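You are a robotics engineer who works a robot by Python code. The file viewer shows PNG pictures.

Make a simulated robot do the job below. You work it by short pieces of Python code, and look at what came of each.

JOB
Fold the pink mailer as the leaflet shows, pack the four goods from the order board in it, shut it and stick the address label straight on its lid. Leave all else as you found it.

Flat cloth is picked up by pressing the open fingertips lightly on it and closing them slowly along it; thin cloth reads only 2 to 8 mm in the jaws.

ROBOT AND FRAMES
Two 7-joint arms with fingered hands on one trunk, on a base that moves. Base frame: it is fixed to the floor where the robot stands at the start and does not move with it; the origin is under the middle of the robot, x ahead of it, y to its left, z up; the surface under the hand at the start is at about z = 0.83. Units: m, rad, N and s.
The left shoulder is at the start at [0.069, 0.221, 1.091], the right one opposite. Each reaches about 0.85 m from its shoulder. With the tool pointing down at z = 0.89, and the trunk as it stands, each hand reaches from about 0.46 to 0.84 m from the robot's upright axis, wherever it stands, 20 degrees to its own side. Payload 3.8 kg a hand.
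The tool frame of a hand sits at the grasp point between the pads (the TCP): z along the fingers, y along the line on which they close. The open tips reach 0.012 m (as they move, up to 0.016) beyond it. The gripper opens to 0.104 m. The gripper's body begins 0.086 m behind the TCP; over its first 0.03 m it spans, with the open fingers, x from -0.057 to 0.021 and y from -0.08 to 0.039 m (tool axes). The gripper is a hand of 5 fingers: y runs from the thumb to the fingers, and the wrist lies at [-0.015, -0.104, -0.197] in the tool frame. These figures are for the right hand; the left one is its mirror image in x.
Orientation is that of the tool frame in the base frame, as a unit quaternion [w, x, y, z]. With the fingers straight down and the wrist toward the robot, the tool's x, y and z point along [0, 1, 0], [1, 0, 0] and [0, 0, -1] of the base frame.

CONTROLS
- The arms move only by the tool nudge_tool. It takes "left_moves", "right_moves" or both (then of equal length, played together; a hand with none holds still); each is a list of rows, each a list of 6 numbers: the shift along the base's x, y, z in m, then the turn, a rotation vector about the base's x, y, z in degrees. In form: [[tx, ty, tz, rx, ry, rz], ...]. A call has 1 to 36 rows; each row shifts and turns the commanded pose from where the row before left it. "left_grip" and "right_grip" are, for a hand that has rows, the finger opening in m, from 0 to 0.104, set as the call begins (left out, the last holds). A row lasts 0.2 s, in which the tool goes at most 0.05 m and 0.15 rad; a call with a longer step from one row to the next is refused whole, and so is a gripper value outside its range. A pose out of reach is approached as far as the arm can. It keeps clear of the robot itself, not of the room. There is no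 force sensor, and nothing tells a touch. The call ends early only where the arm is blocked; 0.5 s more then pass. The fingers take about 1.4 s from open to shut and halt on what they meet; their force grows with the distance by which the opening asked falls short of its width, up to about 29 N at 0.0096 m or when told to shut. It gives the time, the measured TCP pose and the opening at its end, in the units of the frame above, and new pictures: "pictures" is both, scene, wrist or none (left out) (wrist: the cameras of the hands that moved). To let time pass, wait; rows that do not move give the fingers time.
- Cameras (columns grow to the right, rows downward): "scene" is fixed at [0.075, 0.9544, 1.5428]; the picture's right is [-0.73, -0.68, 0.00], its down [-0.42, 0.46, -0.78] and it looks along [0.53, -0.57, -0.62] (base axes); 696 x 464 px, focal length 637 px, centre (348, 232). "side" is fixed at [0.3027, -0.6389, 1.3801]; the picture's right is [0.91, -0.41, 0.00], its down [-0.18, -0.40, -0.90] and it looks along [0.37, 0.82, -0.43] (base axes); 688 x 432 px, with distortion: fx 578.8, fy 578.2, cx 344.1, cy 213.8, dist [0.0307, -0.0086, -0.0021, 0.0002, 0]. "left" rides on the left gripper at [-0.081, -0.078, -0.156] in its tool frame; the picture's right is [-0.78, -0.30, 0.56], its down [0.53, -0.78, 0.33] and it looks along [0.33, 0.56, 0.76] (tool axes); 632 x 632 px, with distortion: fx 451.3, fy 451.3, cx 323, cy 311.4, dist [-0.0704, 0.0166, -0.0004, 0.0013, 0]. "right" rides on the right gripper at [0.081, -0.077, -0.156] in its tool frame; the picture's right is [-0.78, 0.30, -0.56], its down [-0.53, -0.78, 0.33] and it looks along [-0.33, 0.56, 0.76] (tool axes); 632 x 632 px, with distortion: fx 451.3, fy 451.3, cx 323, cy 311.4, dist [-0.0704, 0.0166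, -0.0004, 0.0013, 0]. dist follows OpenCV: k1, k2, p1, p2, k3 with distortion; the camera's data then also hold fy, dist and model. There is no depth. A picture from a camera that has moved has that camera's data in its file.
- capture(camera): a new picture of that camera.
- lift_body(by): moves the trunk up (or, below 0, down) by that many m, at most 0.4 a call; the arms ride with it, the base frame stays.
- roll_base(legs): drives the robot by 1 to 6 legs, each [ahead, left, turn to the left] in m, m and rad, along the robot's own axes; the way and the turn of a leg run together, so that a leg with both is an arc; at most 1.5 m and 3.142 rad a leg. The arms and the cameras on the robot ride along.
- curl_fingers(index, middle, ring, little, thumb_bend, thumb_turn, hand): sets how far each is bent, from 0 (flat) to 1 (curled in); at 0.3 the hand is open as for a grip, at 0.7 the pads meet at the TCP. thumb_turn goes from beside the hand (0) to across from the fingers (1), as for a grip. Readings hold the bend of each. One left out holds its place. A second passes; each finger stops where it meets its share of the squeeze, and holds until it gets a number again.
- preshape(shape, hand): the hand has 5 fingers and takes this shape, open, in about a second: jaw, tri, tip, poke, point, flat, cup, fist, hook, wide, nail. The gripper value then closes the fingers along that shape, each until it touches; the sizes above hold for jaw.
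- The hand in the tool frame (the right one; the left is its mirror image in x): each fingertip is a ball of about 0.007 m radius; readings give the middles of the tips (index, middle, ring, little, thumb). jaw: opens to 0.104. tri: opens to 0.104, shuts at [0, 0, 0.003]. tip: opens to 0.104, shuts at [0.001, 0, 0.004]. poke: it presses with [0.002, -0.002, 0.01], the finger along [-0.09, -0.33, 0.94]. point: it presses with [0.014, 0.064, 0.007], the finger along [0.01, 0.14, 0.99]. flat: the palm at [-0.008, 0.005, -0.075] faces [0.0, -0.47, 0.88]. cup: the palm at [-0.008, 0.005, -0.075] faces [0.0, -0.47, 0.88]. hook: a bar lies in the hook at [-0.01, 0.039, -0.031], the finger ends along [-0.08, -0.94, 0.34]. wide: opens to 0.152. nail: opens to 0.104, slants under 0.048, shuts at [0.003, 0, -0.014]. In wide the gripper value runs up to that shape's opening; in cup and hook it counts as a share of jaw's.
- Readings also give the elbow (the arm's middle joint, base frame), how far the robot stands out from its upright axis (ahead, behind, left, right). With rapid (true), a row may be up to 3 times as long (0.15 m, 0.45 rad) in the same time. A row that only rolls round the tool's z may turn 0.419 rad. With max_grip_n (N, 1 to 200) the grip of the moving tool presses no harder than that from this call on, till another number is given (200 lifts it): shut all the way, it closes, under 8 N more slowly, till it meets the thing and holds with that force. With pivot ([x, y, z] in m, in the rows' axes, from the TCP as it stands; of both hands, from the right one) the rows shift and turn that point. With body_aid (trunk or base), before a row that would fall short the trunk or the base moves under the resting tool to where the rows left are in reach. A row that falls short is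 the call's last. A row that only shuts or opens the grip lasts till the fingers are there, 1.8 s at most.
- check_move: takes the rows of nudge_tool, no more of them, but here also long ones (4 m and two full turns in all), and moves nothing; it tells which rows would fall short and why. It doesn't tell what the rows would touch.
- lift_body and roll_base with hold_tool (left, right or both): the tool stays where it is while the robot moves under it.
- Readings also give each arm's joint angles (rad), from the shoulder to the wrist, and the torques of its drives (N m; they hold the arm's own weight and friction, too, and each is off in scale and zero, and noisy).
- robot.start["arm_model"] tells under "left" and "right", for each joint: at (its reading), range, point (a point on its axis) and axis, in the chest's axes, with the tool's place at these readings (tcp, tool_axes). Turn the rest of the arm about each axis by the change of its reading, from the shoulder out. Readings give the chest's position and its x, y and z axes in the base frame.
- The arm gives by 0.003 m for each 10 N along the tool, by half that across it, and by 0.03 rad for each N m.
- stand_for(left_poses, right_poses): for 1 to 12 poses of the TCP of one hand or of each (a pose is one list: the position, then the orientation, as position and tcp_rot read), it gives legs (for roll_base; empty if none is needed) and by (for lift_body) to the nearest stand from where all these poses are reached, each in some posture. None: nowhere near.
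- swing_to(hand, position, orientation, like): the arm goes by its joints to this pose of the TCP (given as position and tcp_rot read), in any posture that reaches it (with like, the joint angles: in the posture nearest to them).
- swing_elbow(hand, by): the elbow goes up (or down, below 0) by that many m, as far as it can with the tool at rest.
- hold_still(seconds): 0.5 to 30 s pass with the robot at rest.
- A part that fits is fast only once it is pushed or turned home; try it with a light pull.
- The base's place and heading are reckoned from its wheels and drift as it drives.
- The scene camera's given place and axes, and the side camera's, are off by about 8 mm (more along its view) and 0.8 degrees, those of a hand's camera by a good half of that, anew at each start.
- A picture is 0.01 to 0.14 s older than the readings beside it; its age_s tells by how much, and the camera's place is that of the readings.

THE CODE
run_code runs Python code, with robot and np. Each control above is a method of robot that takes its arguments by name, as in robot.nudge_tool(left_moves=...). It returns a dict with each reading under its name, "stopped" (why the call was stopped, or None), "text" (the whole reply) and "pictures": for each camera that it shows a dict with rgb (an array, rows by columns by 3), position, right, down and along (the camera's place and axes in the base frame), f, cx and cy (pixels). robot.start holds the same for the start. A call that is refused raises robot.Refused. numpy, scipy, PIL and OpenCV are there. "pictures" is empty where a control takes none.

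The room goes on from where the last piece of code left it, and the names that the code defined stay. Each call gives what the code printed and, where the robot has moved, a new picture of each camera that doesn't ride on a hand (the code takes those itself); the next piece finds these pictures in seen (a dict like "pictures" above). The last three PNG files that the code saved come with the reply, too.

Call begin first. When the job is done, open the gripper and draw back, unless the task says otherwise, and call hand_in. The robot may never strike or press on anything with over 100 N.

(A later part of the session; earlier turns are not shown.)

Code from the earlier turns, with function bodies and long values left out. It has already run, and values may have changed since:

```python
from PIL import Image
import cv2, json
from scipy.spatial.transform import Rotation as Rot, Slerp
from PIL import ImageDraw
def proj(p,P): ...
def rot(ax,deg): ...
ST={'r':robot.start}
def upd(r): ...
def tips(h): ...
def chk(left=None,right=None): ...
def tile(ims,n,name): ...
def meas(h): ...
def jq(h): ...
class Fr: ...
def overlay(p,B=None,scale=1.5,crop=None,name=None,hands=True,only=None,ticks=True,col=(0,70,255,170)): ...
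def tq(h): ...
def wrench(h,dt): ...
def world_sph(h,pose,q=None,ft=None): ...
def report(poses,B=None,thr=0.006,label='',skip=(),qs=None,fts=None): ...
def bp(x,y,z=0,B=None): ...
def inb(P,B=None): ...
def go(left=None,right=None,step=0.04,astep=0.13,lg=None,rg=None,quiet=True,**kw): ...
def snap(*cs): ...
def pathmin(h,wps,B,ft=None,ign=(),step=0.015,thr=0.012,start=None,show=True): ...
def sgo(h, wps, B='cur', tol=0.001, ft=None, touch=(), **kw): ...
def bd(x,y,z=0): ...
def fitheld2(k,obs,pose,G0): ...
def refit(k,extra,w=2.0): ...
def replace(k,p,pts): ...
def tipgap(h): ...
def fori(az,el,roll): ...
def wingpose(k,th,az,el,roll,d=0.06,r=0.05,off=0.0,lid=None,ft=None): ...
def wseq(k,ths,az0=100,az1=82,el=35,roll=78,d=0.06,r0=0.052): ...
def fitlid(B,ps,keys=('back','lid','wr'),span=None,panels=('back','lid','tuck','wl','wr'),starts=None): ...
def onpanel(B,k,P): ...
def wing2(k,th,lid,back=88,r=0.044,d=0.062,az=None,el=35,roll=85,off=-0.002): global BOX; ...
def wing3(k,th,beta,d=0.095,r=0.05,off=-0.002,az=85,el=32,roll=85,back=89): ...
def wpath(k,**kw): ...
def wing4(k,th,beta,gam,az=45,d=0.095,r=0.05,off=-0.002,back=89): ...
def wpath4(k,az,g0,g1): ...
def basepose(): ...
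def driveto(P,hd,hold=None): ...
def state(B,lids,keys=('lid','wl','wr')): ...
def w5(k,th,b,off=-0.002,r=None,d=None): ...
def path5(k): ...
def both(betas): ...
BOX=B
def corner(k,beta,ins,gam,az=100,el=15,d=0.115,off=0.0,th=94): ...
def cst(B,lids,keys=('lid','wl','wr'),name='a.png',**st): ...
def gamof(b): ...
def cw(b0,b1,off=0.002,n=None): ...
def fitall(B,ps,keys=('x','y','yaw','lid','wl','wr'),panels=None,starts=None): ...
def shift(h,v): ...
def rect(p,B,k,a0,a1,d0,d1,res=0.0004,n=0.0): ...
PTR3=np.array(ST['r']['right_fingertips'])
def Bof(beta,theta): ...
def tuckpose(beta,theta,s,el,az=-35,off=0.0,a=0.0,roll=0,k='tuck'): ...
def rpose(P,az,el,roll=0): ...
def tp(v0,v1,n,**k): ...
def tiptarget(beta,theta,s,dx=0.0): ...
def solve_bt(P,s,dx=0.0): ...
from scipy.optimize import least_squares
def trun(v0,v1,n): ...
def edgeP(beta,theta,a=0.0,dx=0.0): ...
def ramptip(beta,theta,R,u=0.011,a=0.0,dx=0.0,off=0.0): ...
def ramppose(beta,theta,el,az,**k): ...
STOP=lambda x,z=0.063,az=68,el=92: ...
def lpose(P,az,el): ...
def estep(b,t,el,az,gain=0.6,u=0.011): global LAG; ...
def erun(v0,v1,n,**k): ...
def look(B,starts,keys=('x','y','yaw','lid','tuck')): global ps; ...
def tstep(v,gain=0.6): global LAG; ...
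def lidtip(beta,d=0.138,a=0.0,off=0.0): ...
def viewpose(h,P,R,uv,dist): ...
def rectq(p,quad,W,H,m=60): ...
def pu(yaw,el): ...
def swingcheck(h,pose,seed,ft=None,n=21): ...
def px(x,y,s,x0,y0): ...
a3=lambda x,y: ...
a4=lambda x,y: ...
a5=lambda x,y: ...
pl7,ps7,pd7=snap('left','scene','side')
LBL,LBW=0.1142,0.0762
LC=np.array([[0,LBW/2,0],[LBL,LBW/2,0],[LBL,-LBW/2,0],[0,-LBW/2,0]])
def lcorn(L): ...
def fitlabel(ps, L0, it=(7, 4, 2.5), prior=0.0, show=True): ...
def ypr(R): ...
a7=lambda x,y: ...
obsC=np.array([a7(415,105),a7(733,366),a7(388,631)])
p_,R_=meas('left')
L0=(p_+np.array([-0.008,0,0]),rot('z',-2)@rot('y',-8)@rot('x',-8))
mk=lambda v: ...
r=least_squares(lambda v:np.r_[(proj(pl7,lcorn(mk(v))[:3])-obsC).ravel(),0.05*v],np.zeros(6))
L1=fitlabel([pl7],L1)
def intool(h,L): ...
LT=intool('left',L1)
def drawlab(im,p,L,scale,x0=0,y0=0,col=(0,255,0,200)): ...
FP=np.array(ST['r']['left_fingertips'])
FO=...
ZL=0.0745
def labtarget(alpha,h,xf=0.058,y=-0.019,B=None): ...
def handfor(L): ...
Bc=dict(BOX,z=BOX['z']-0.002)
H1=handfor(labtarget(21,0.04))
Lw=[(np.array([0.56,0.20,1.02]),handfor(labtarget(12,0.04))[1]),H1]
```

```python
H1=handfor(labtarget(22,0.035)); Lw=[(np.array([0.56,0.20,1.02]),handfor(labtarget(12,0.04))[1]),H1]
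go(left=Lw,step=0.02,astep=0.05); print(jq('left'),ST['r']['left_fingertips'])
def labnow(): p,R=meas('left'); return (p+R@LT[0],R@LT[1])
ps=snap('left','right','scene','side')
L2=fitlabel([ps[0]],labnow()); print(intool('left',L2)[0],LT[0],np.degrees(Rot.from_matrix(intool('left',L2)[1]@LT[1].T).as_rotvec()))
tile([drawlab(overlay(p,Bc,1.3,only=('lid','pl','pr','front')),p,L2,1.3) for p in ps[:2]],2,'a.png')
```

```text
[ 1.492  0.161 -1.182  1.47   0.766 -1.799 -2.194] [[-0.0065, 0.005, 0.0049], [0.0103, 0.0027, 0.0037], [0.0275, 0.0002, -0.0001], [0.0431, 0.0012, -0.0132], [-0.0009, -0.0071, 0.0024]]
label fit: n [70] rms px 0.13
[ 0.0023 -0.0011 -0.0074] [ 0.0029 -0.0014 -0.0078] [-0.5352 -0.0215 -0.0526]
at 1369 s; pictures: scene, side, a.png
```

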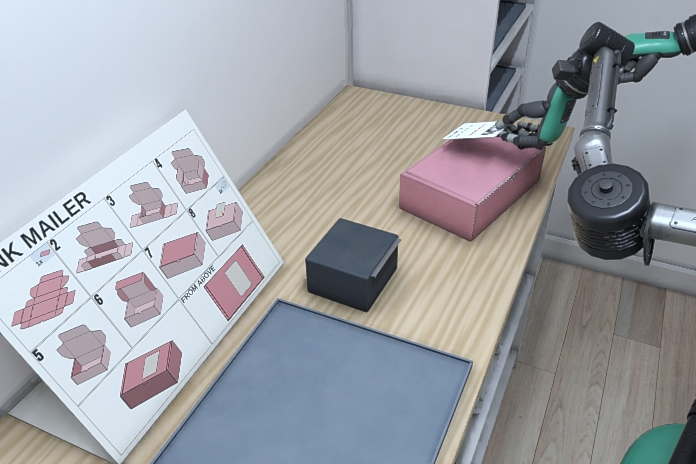

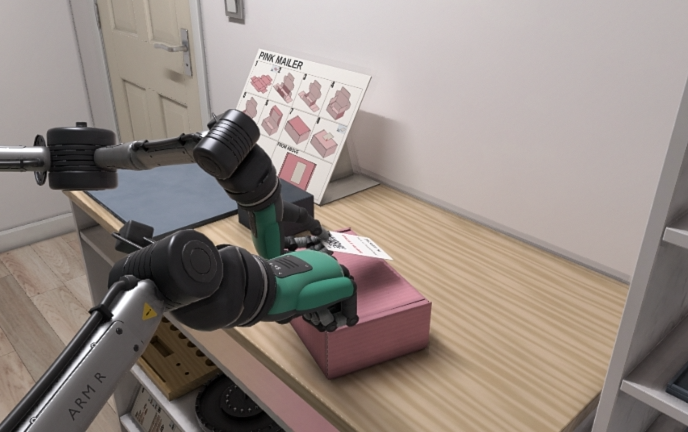

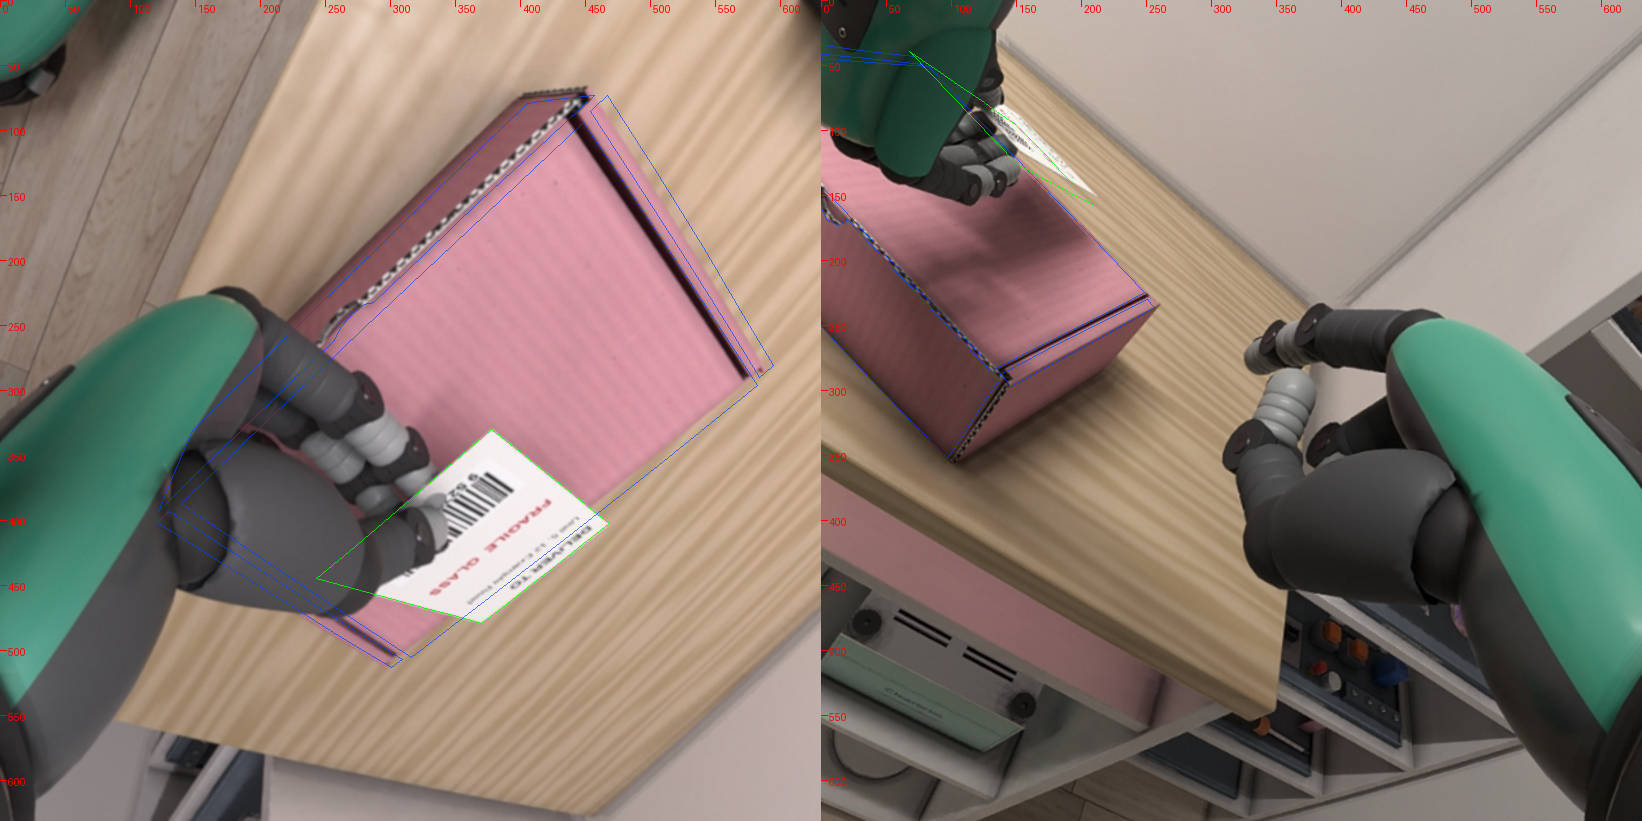

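```python
LT=intool('left',L2)
def topview(p,B,z=0.076,res=0.00025,X=0.1,Y=0.145,tilt=0.0):
    xs=np.arange(X,-X,-res); ys=np.arange(Y,-Y,-res); A,D=np.meshgrid(xs,ys,indexing='ij')
    P=np.array([B['x'],B['y'],B['z']])+np.c_[A.ravel(),D.ravel(),z+tilt*A.ravel()]@rot('z',B['yaw']).T
    uv=np.nan_to_num(proj(p,P),nan=-10).astype(np.float32); im=Image.fromarray(cv2.remap(p['rgb'],uv[:,0].reshape(A.shape),uv[:,1].reshape(A.shape),cv2.INTER_CUBIC)); raw=np.array(im); d=ImageDraw.Draw(im,'RGBA')
    for x in np.arange(-0.08,0.081,0.02): r=(X-x)/res; d.line([(0,r),(im.width,r)],fill=(0,0,255,70)); d.text((2,r),'%.0f'%(x*1000),fill=(0,0,255,255))
    for y in np.arange(-0.14,0.141,0.02): c=(Y-y)/res; d.line([(c,0),(c,im.height)],fill=(0,0,255,70)); d.text((c+2,2),'%.0f'%(y*1000),fill=(0,0,255,255))
    return im,raw
Bl=fitall(Bc,[ps[0]],keys=('x','y','z','yaw'),panels=['lid','front','pl','pr','sl'],starts=[{},{'x':0.572,'y':0.025}])
topview(ps[0],Bl,z=0.078)[0].save('a.png'); topview(ps[2],dict(BOX),z=0.076)[0].save('b.png')
```

```text
{'x': 0.5694, 'y': 0.0255, 'z': 0.8331, 'yaw': -15.9} 9.3
at 1369 s; pictures: a.png, b.png
```

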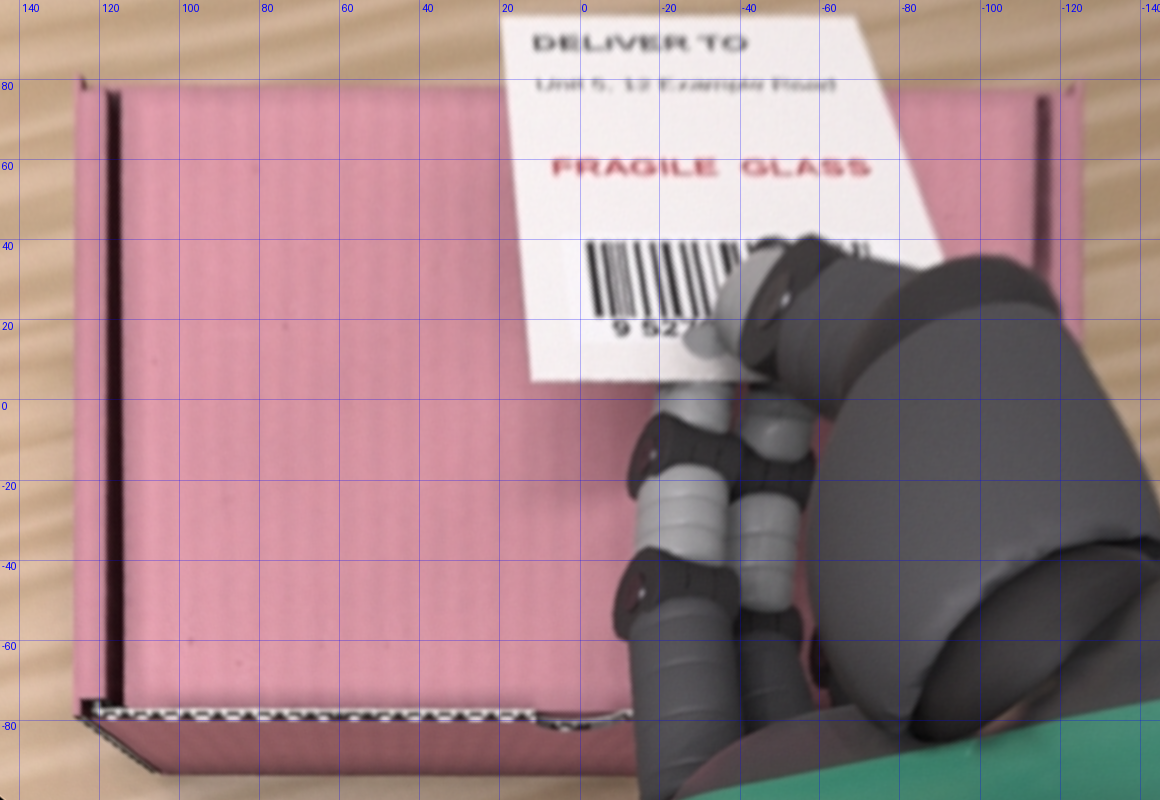

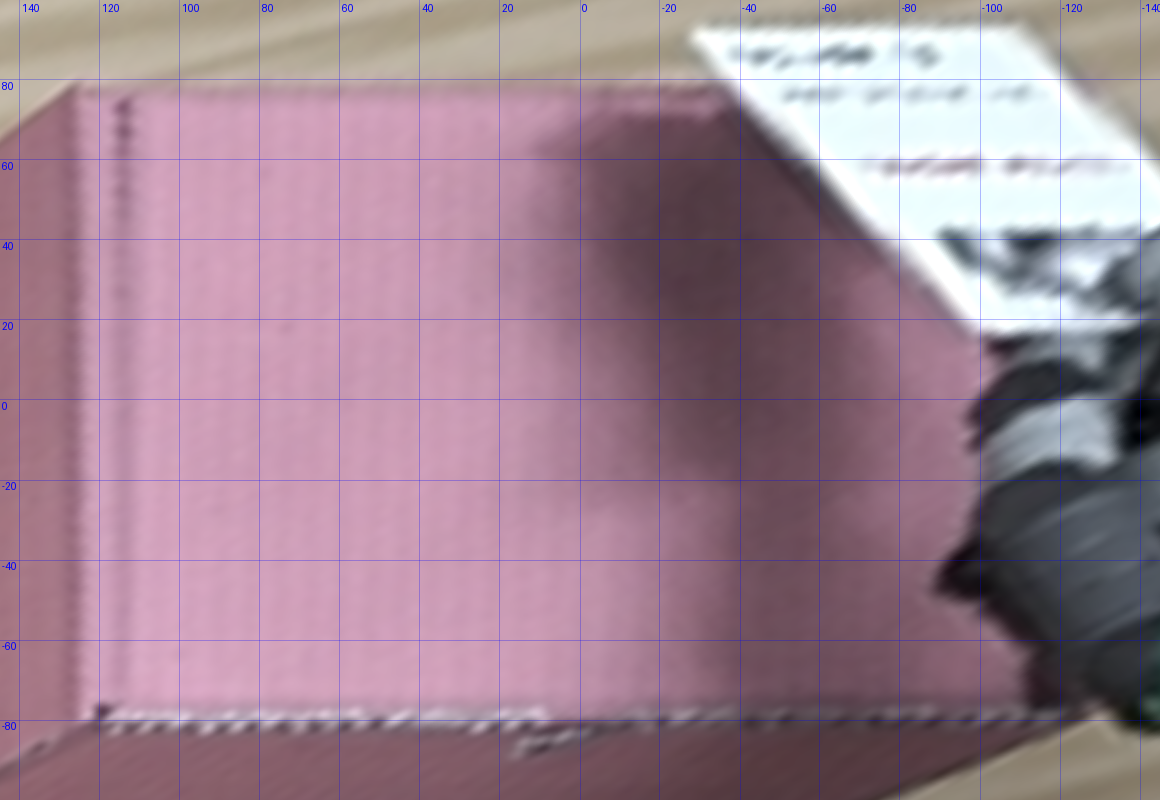

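```python
BL=dict(BOX,x=0.5695,y=0.0253,yaw=-16.1)
go(left=[handfor(labtarget(22,0.006,B=BL))],step=0.008)
RP=lambda z,x=0.0505: rpose(bp(x,-0.019,z),55,62)
Rw=[rpose(bp(0.03,-0.13,0.17),45,62),RP(0.125)]
pathmin('right',Rw,BOX,PTR3,thr=0.05); print(chk(right=Rw+[RP(0.075)])[:100])
report({'left':meas('left'),'right':RP(0.08)},BOX,fts={'left':FP,'right':PTR3},thr=0.01)
S,N=world_sph('right',RP(0.085),None,PTR3); Ln=labtarget(22,0); v=(S[:,:3]-Ln[0])@Ln[1]; m=(v[:,0]>-0.01)&(v[:,0]<LBL+0.01)&(np.abs(v[:,1])<0.048); print(sorted({(N[i],round(float(v[i,2]-S[i,3])*1000)) for i in np.where(m)[0]},key=lambda t:t[1])[:8])
```

```text
right 19 steps; {'other': '29 cam/palm @18', 'lid': '41 indextip @18', 'pr': '48 ring @18', 'wr': '47 ring @18', 'ir': '48 ring @18', 'back': '48 indextip @18'}
every row is in reach
right fingertips at the last pose, as now bent (base frame): [[0.661, 0.039, 0
 R/lid:index 1,indextip -4,middle -2,ring 1,little 10,thumb 4 | R/pr:ring 9,little 10 | R/wr:ring 5,little 10 | R/ir:ring 9,little 10 | L-R 45 (littletip,thumb)
[('indextip', 0), ('thumbtip', 2), ('thumb', 4), ('index', 5), ('index', 9), ('index', 14), ('index', 18), ('index', 22)]
at 1370 s; pictures: scene, side
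```

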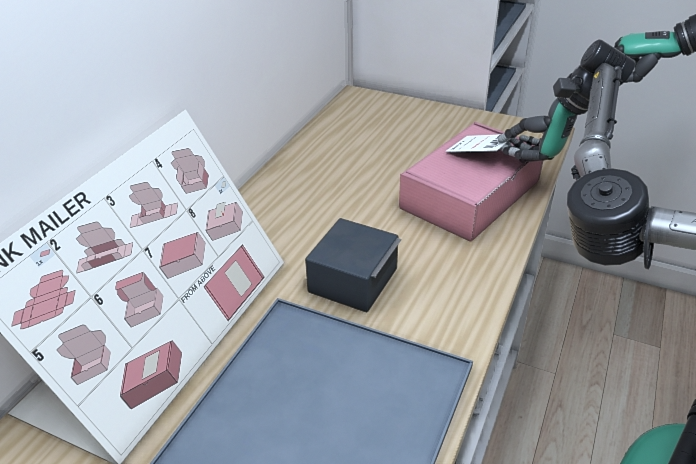

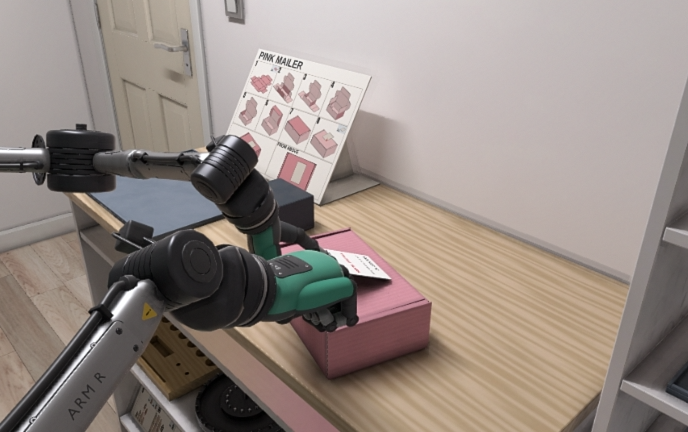

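```python
def labclear(pose):
    S,N=world_sph('right',pose,None,PTR3); Ln=labtarget(22,0); v=(S[:,:3]-Ln[0])@Ln[1]; m=(v[:,0]>-0.01)&(v[:,0]<LBL+0.01)&(np.abs(v[:,1])<0.048); d={}
    for i in np.where(m)[0]: d[str(N[i])]=min(d.get(str(N[i]),99),round(float(v[i,2]-S[i,3])*1000))
    return d
for az,el in((55,75),(62,74),(62,80),(68,72),(50,82)):
    RP=lambda z,x=0.0505: rpose(bp(x,-0.019,z),az,el); qs={'right':jq('right'),'left':jq('left')}
    report({'left':meas('left'),'right':RP(0.082)},Bc,fts={'left':FP,'right':PTR3},thr=0.01,label='%d %d'%(az,el),qs=qs); print('    ',np.round(qs['right'],2),labclear(RP(0.085)))
    Rw=[rpose(bp(0.03,-0.13,0.17),45,68),RP(0.125)]; pathmin('right',Rw,BOX,PTR3,thr=0.04); print('   ',chk(right=Rw+[RP(0.075)])[:60].replace('\n',' '))
```

```text
55 75 R/lid:index 6,indextip -0 | L-R 29 (palm,cam)
     [ 1.24  0.48 -0.88  1.19  1.4  -0.96 -0.52] {'index': 5, 'indextip': 0, 'thumb': 16, 'thumbtip': 13}
right 19 steps; {'other': '11 cam/flange @18'}
    every row is in reach right fingertips at the last pose, as 
62 74 R/lid:index 6,indextip -0 | L-R 53 (palm,cam)
     [ 1.28  0.42 -0.87  1.03  1.55 -1.02 -0.77] {'index': 6, 'indextip': 0, 'thumb': 17, 'thumbtip': 14}
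right 19 steps; {'other': '36 cam/flange @18'}
    every row is in reach right fingertips at the last pose, as 
62 80 R/lid:index 6,indextip -0 | L-R 45 (flange,cam)
     [ 1.34  0.38 -0.89  0.98  1.47 -1.11 -0.71] {'index': 6, 'indextip': 0, 'middle': 24, 'thumb': 23, 'thumbtip': 18}
right 19 steps; {'other': '29 cam/wrist @18'}
    every row is in reach right fingertips at the last pose, as 
68 72 R/lid:index 6,indextip -0 | L-R 64 (ringtip,thumb)
     [ 1.32  0.36 -0.85  0.85  1.67 -1.09 -1.  ] {'index': 5, 'indextip': 0, 'thumb': 17, 'thumbtip': 14}
right 19 steps; {}
    every row is in reach right fingertips at the last pose, as 
50 82 R/lid:index 6,indextip -0 | L-R 4 (flange,cam)
     [ 1.28  0.45 -0.9   1.22  1.24 -1.07 -0.31] {'palm': 53, 'index': 6, 'indextip': 0, 'middle': 22, 'thumb': 21, 'thumbtip': 17}
right 19 steps; {'other': '-8 cam/wrist @18'}
    every row is in reach right fingertips at the last pose, as
at 1370 s; pictures: scene, side
```

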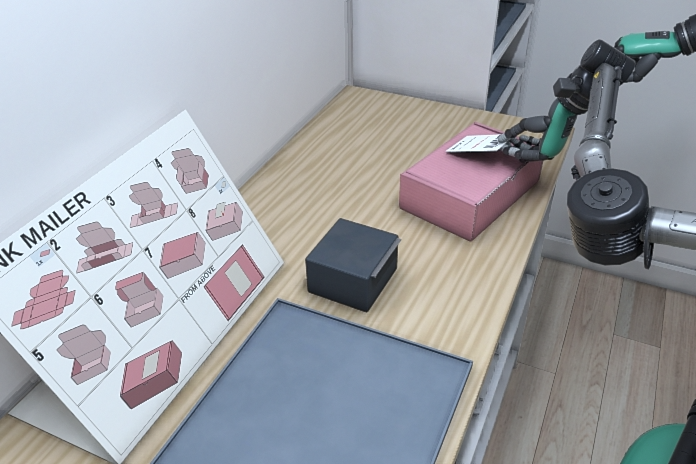

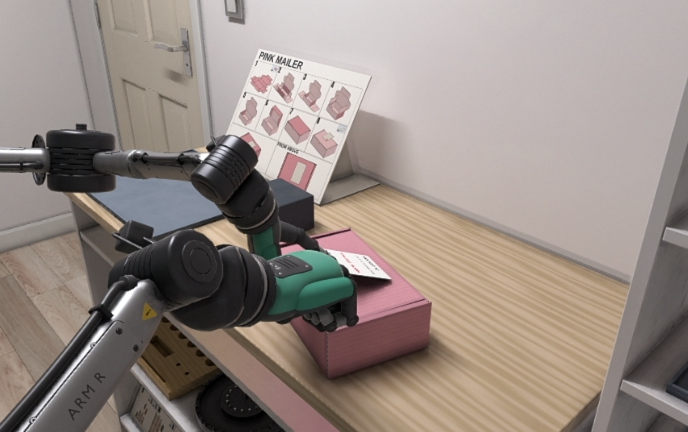

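```python
RP=lambda z,x=0.0505,y=-0.019: rpose(bp(x,y,z),66,73)
Rw=[rpose(bp(0.03,-0.14,0.16),58,70),RP(0.115)]
sgo('right',Rw,ft=PTR3,step=0.025,astep=0.1); print(jq('right'))
ps=snap('left','right','scene','side')
L3=fitlabel([ps[0]],labnow()); print('left cam: corners in box',np.round(inb(lcorn(L3),BL),4),ypr(L3[1]))
L3r=fitlabel([ps[1]],(L3[0]+[0.005,0.002,0],L3[1]),it=(14,7,4,2.5)); print('right cam: corners in box',np.round(inb(lcorn(L3r),BOX),4),ypr(L3r[1]))
tile([topview(ps[0],BL,z=0.0755,res=0.0003)[0],topview(ps[1],BOX,z=0.0755,res=0.0003)[0]],2,'b.png')
tile([drawlab(overlay(p,None,1.3),p,L,1.3) for p,L in zip(ps[:2],(L3,L3r))],2,'a.png')
```

```text
[ 1.347  0.384 -0.829  0.939  1.6   -1.112 -0.862]
label fit: n [43] rms px 0.10
left cam: corners in box [[-0.0454  0.0195  0.1238]
 [ 0.0605  0.0191  0.081 ]
 [ 0.0601 -0.0571  0.0808]
 [-0.0458 -0.0567  0.1236]] [-16.31  21.99   0.19]
label fit: n [46] rms px 0.16
right cam: corners in box [[-0.0501  0.0179  0.1231]
 [ 0.0555  0.0181  0.0797]
 [ 0.0553 -0.0581  0.079 ]
 [-0.0503 -0.0583  0.1224]] [-15.9   22.35   0.61]
at 1374 s; pictures: scene, side, b.png, a.png
```

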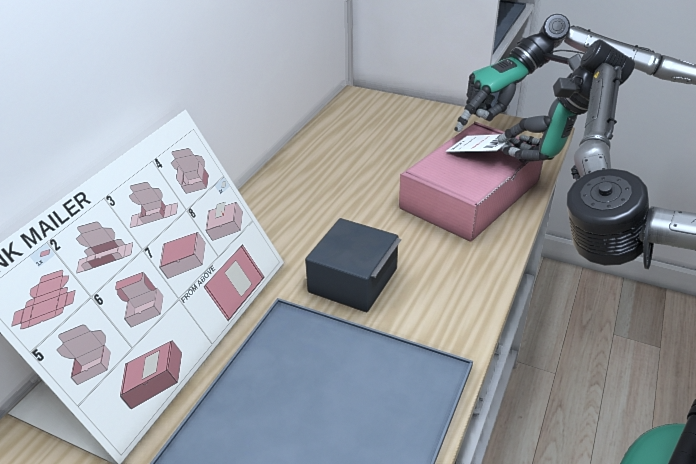

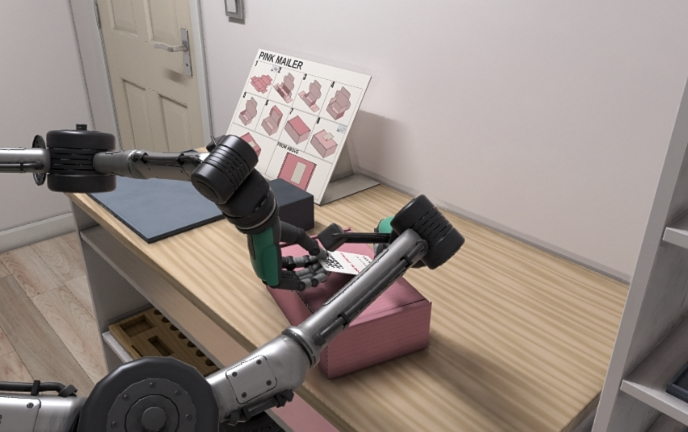

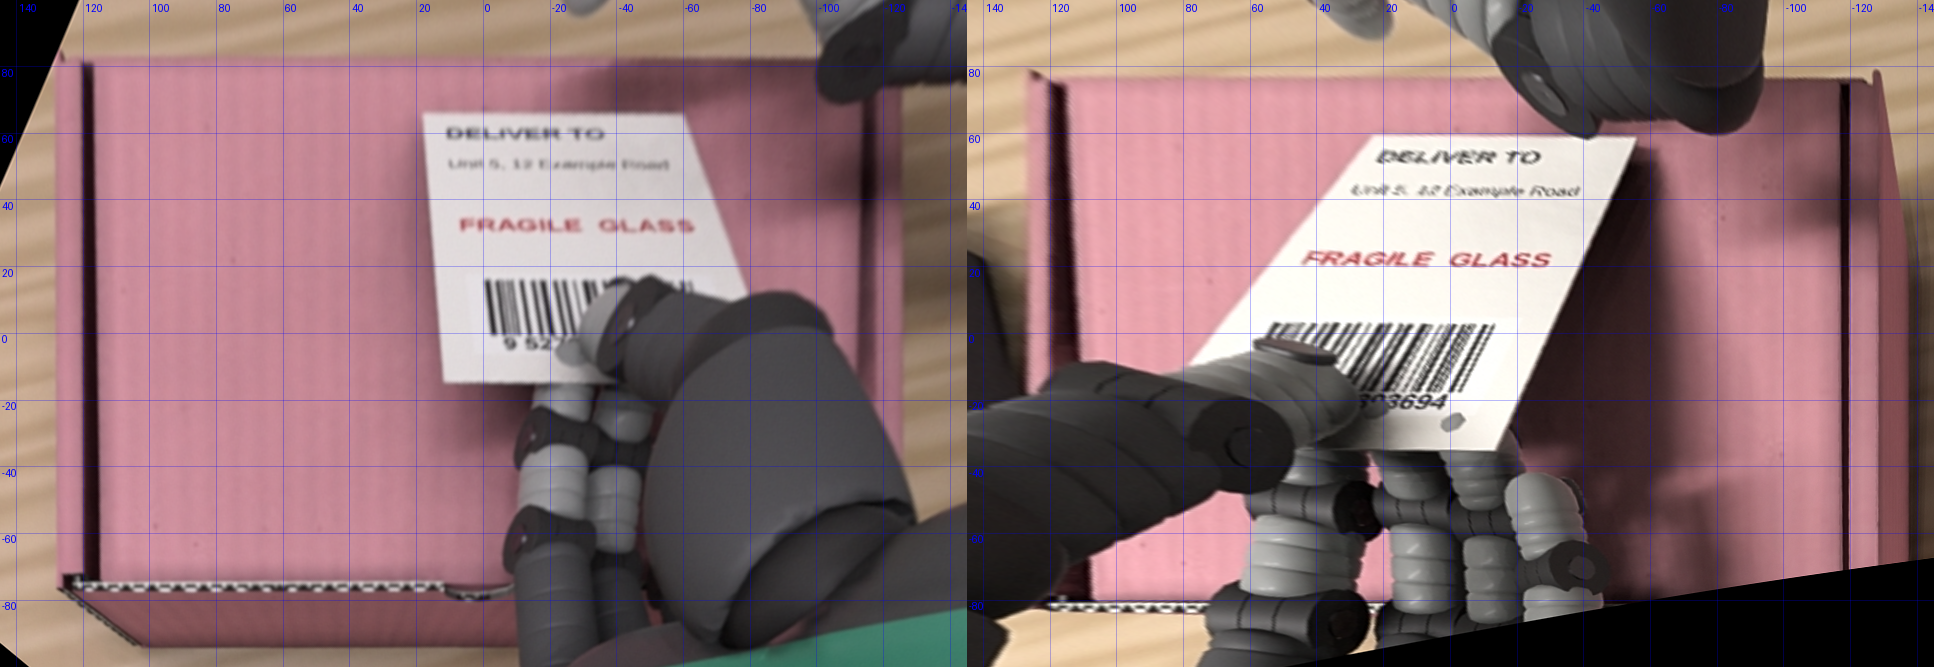

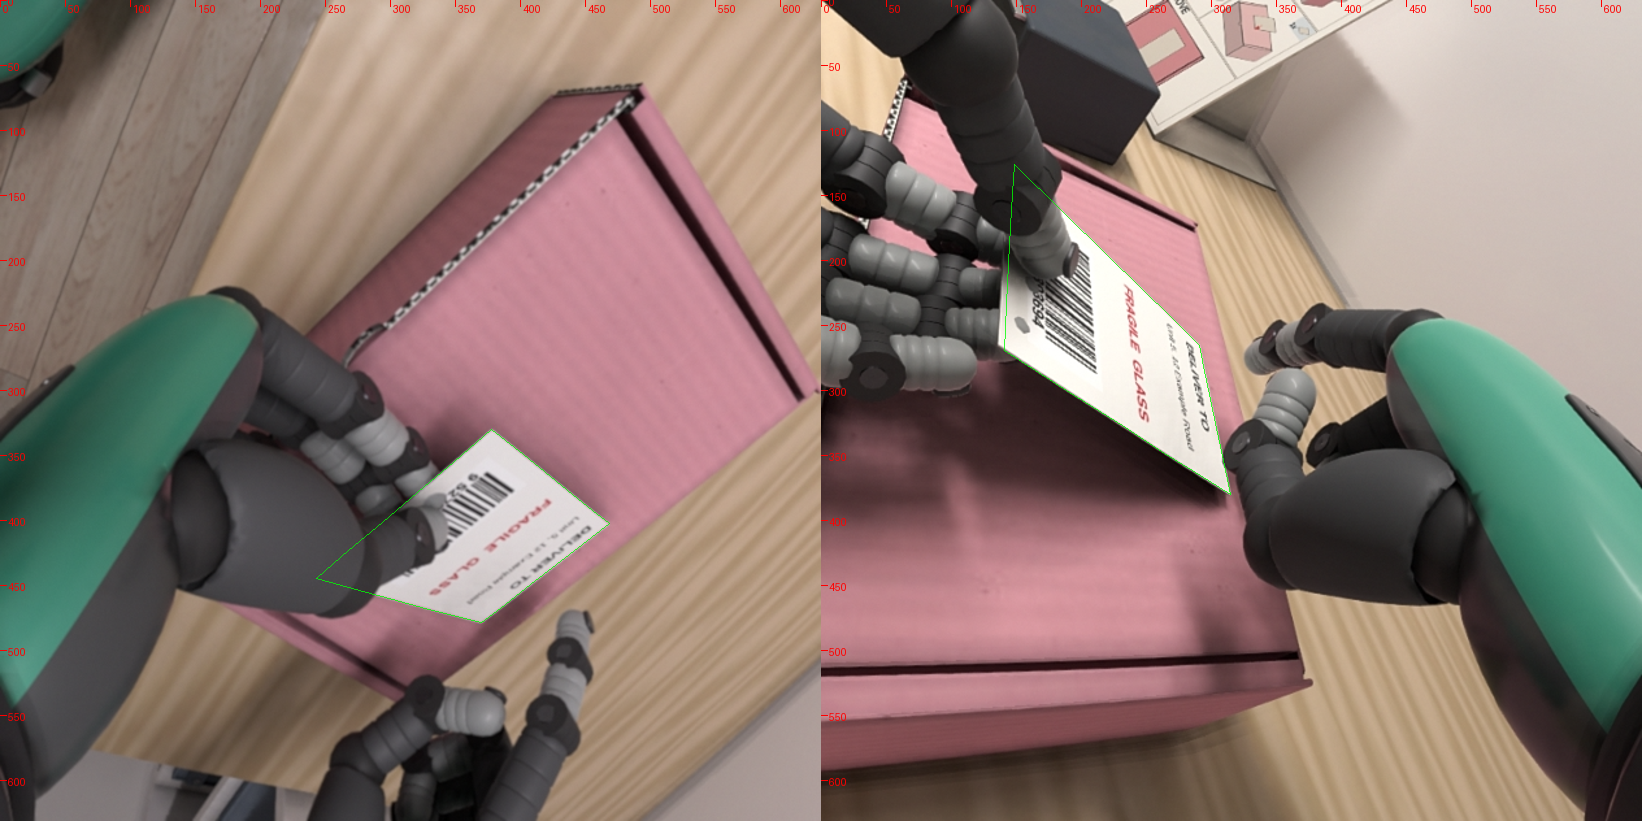

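```python
go(left=[shift('left',[0,0,-0.0075])],step=0.003)
ps=snap('left','right')
L3=fitlabel([ps[0]],labnow()); print('left cam: corners in box',np.round(inb(lcorn(L3),BL),4),ypr(L3[1]))
go(right=[RP(0.093,0.0475,-0.020)],step=0.008); t0=tq('right')
for z in(0.090,0.087,0.085,0.083,0.081):
    go(right=[RP(z,0.0475,-0.020)]); print(z,np.round(inb(tips('right')[0]),4),np.round(wrench('right',tq('right')-t0),1))
ps=snap('left','right','scene','side')
L3=fitlabel([ps[0]],L3); print('left cam: corners in box',np.round(inb(lcorn(L3),BL),4),ypr(L3[1]))
tile([topview(ps[0],BL,z=0.0755,res=0.0003)[0],topview(ps[1],BOX,z=0.0755,res=0.0003)[0]],2,'b.png')
tile([overlay(p,None,1.3) for p in ps[:2]],2,'a.png')
```

```text
label fit: n [43] rms px 0.11
left cam: corners in box [[-0.0471  0.0207  0.1154]
 [ 0.0603  0.0206  0.0768]
 [ 0.0601 -0.0556  0.0763]
 [-0.0473 -0.0555  0.115 ]] [-16.14  19.77   0.35]
0.09 [ 0.0473 -0.0195  0.0926] [ 0.7 -0.2 -0.1]
0.087 [ 0.0486 -0.0201  0.0881] [ 0.1  0.  -0.3]
0.085 [ 0.0484 -0.0207  0.086 ] [-1.4 -0.  -0. ]
0.083 [ 0.0482 -0.019   0.0855] [-0.4 -0.3  1.2]
0.081 [ 0.0482 -0.019   0.084 ] [1.  0.  2.1]
label fit: n [36] rms px 0.11
left cam: corners in box [[-0.0472  0.0205  0.1162]
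 [ 0.06    0.0205  0.0769]
 [ 0.0598 -0.0557  0.0762]
 [-0.0475 -0.0557  0.1155]] [-16.07  20.14   0.6 ]
at 1378 s; pictures: scene, side, b.png, a.png
```

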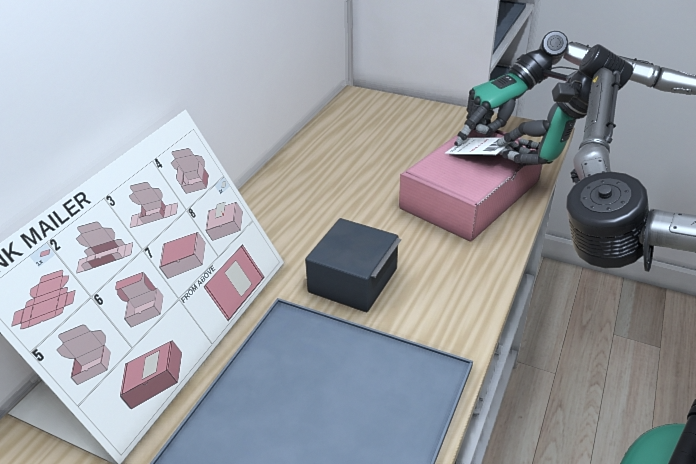

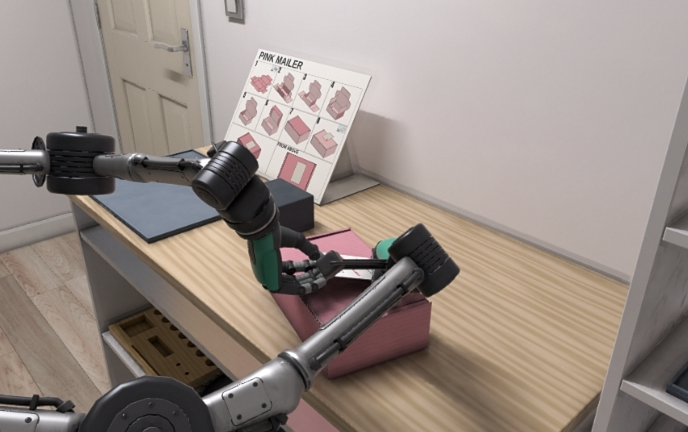

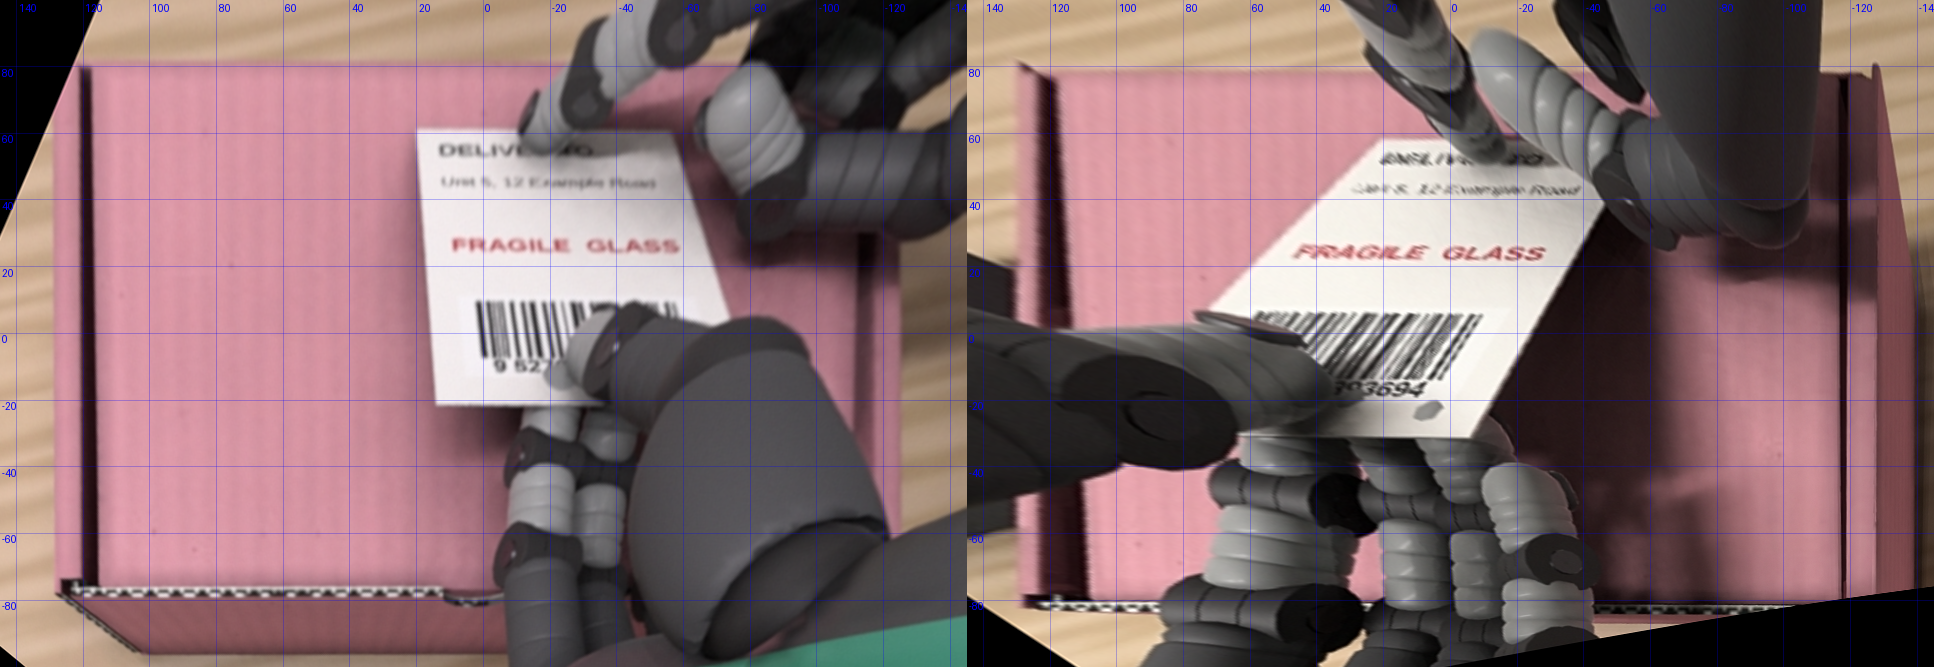

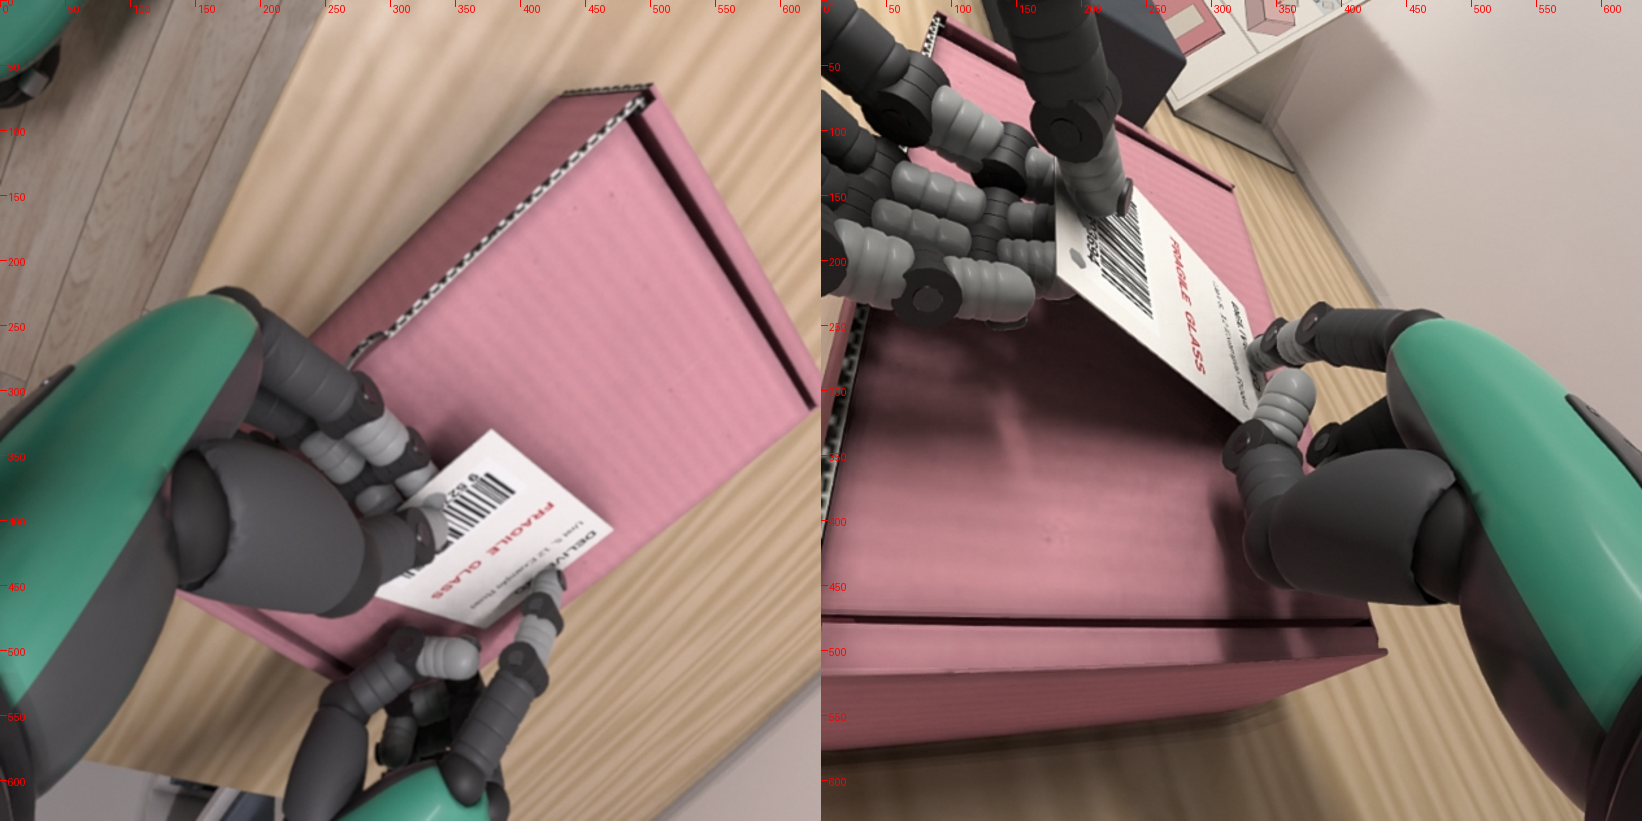

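```python
go(right=[RP(0.080,0.0475,-0.020)])
go(left=[shift('left',[0,0,0.0015]),shift('left',[0,0,0.003])],lg=0.010,step=0.002); r=upd(robot.hold_still(seconds=0.8)); print(r['left_fingertips'],r['left_finger_gap'])
p1,=snap('right')
e=bd(1,0,0)
go(left=[shift('left',-0.018*e)],right=[RP(0.079,0.0475,-0.020)],step=0.003)
p2,=snap('right')
go(left=[shift('left',-0.025*e+np.array([0,0,0.002]))],right=[RP(0.077,0.0475,-0.020)],step=0.003)
ps=snap('left','right','scene','side')
tile([overlay(p,None,1.0) for p in (p1,p2,ps[1])],3,'a.png')
tile([topview(ps[0],BL,z=0.0745,res=0.0003,tilt=0.025)[0],topview(ps[1],BOX,z=0.073,res=0.0003,tilt=0.025)[0]],2,'b.png')
```

```text
[[-0.0065, 0.0108, 0.0044], [0.0101, 0.0118, 0.0041], [0.0273, 0.0131, -0.0001], [0.0428, 0.0146, -0.013], [0.0004, -0.0121, 0.0034]] 0.0096
at 1384 s; pictures: scene, side, a.png, b.png
```

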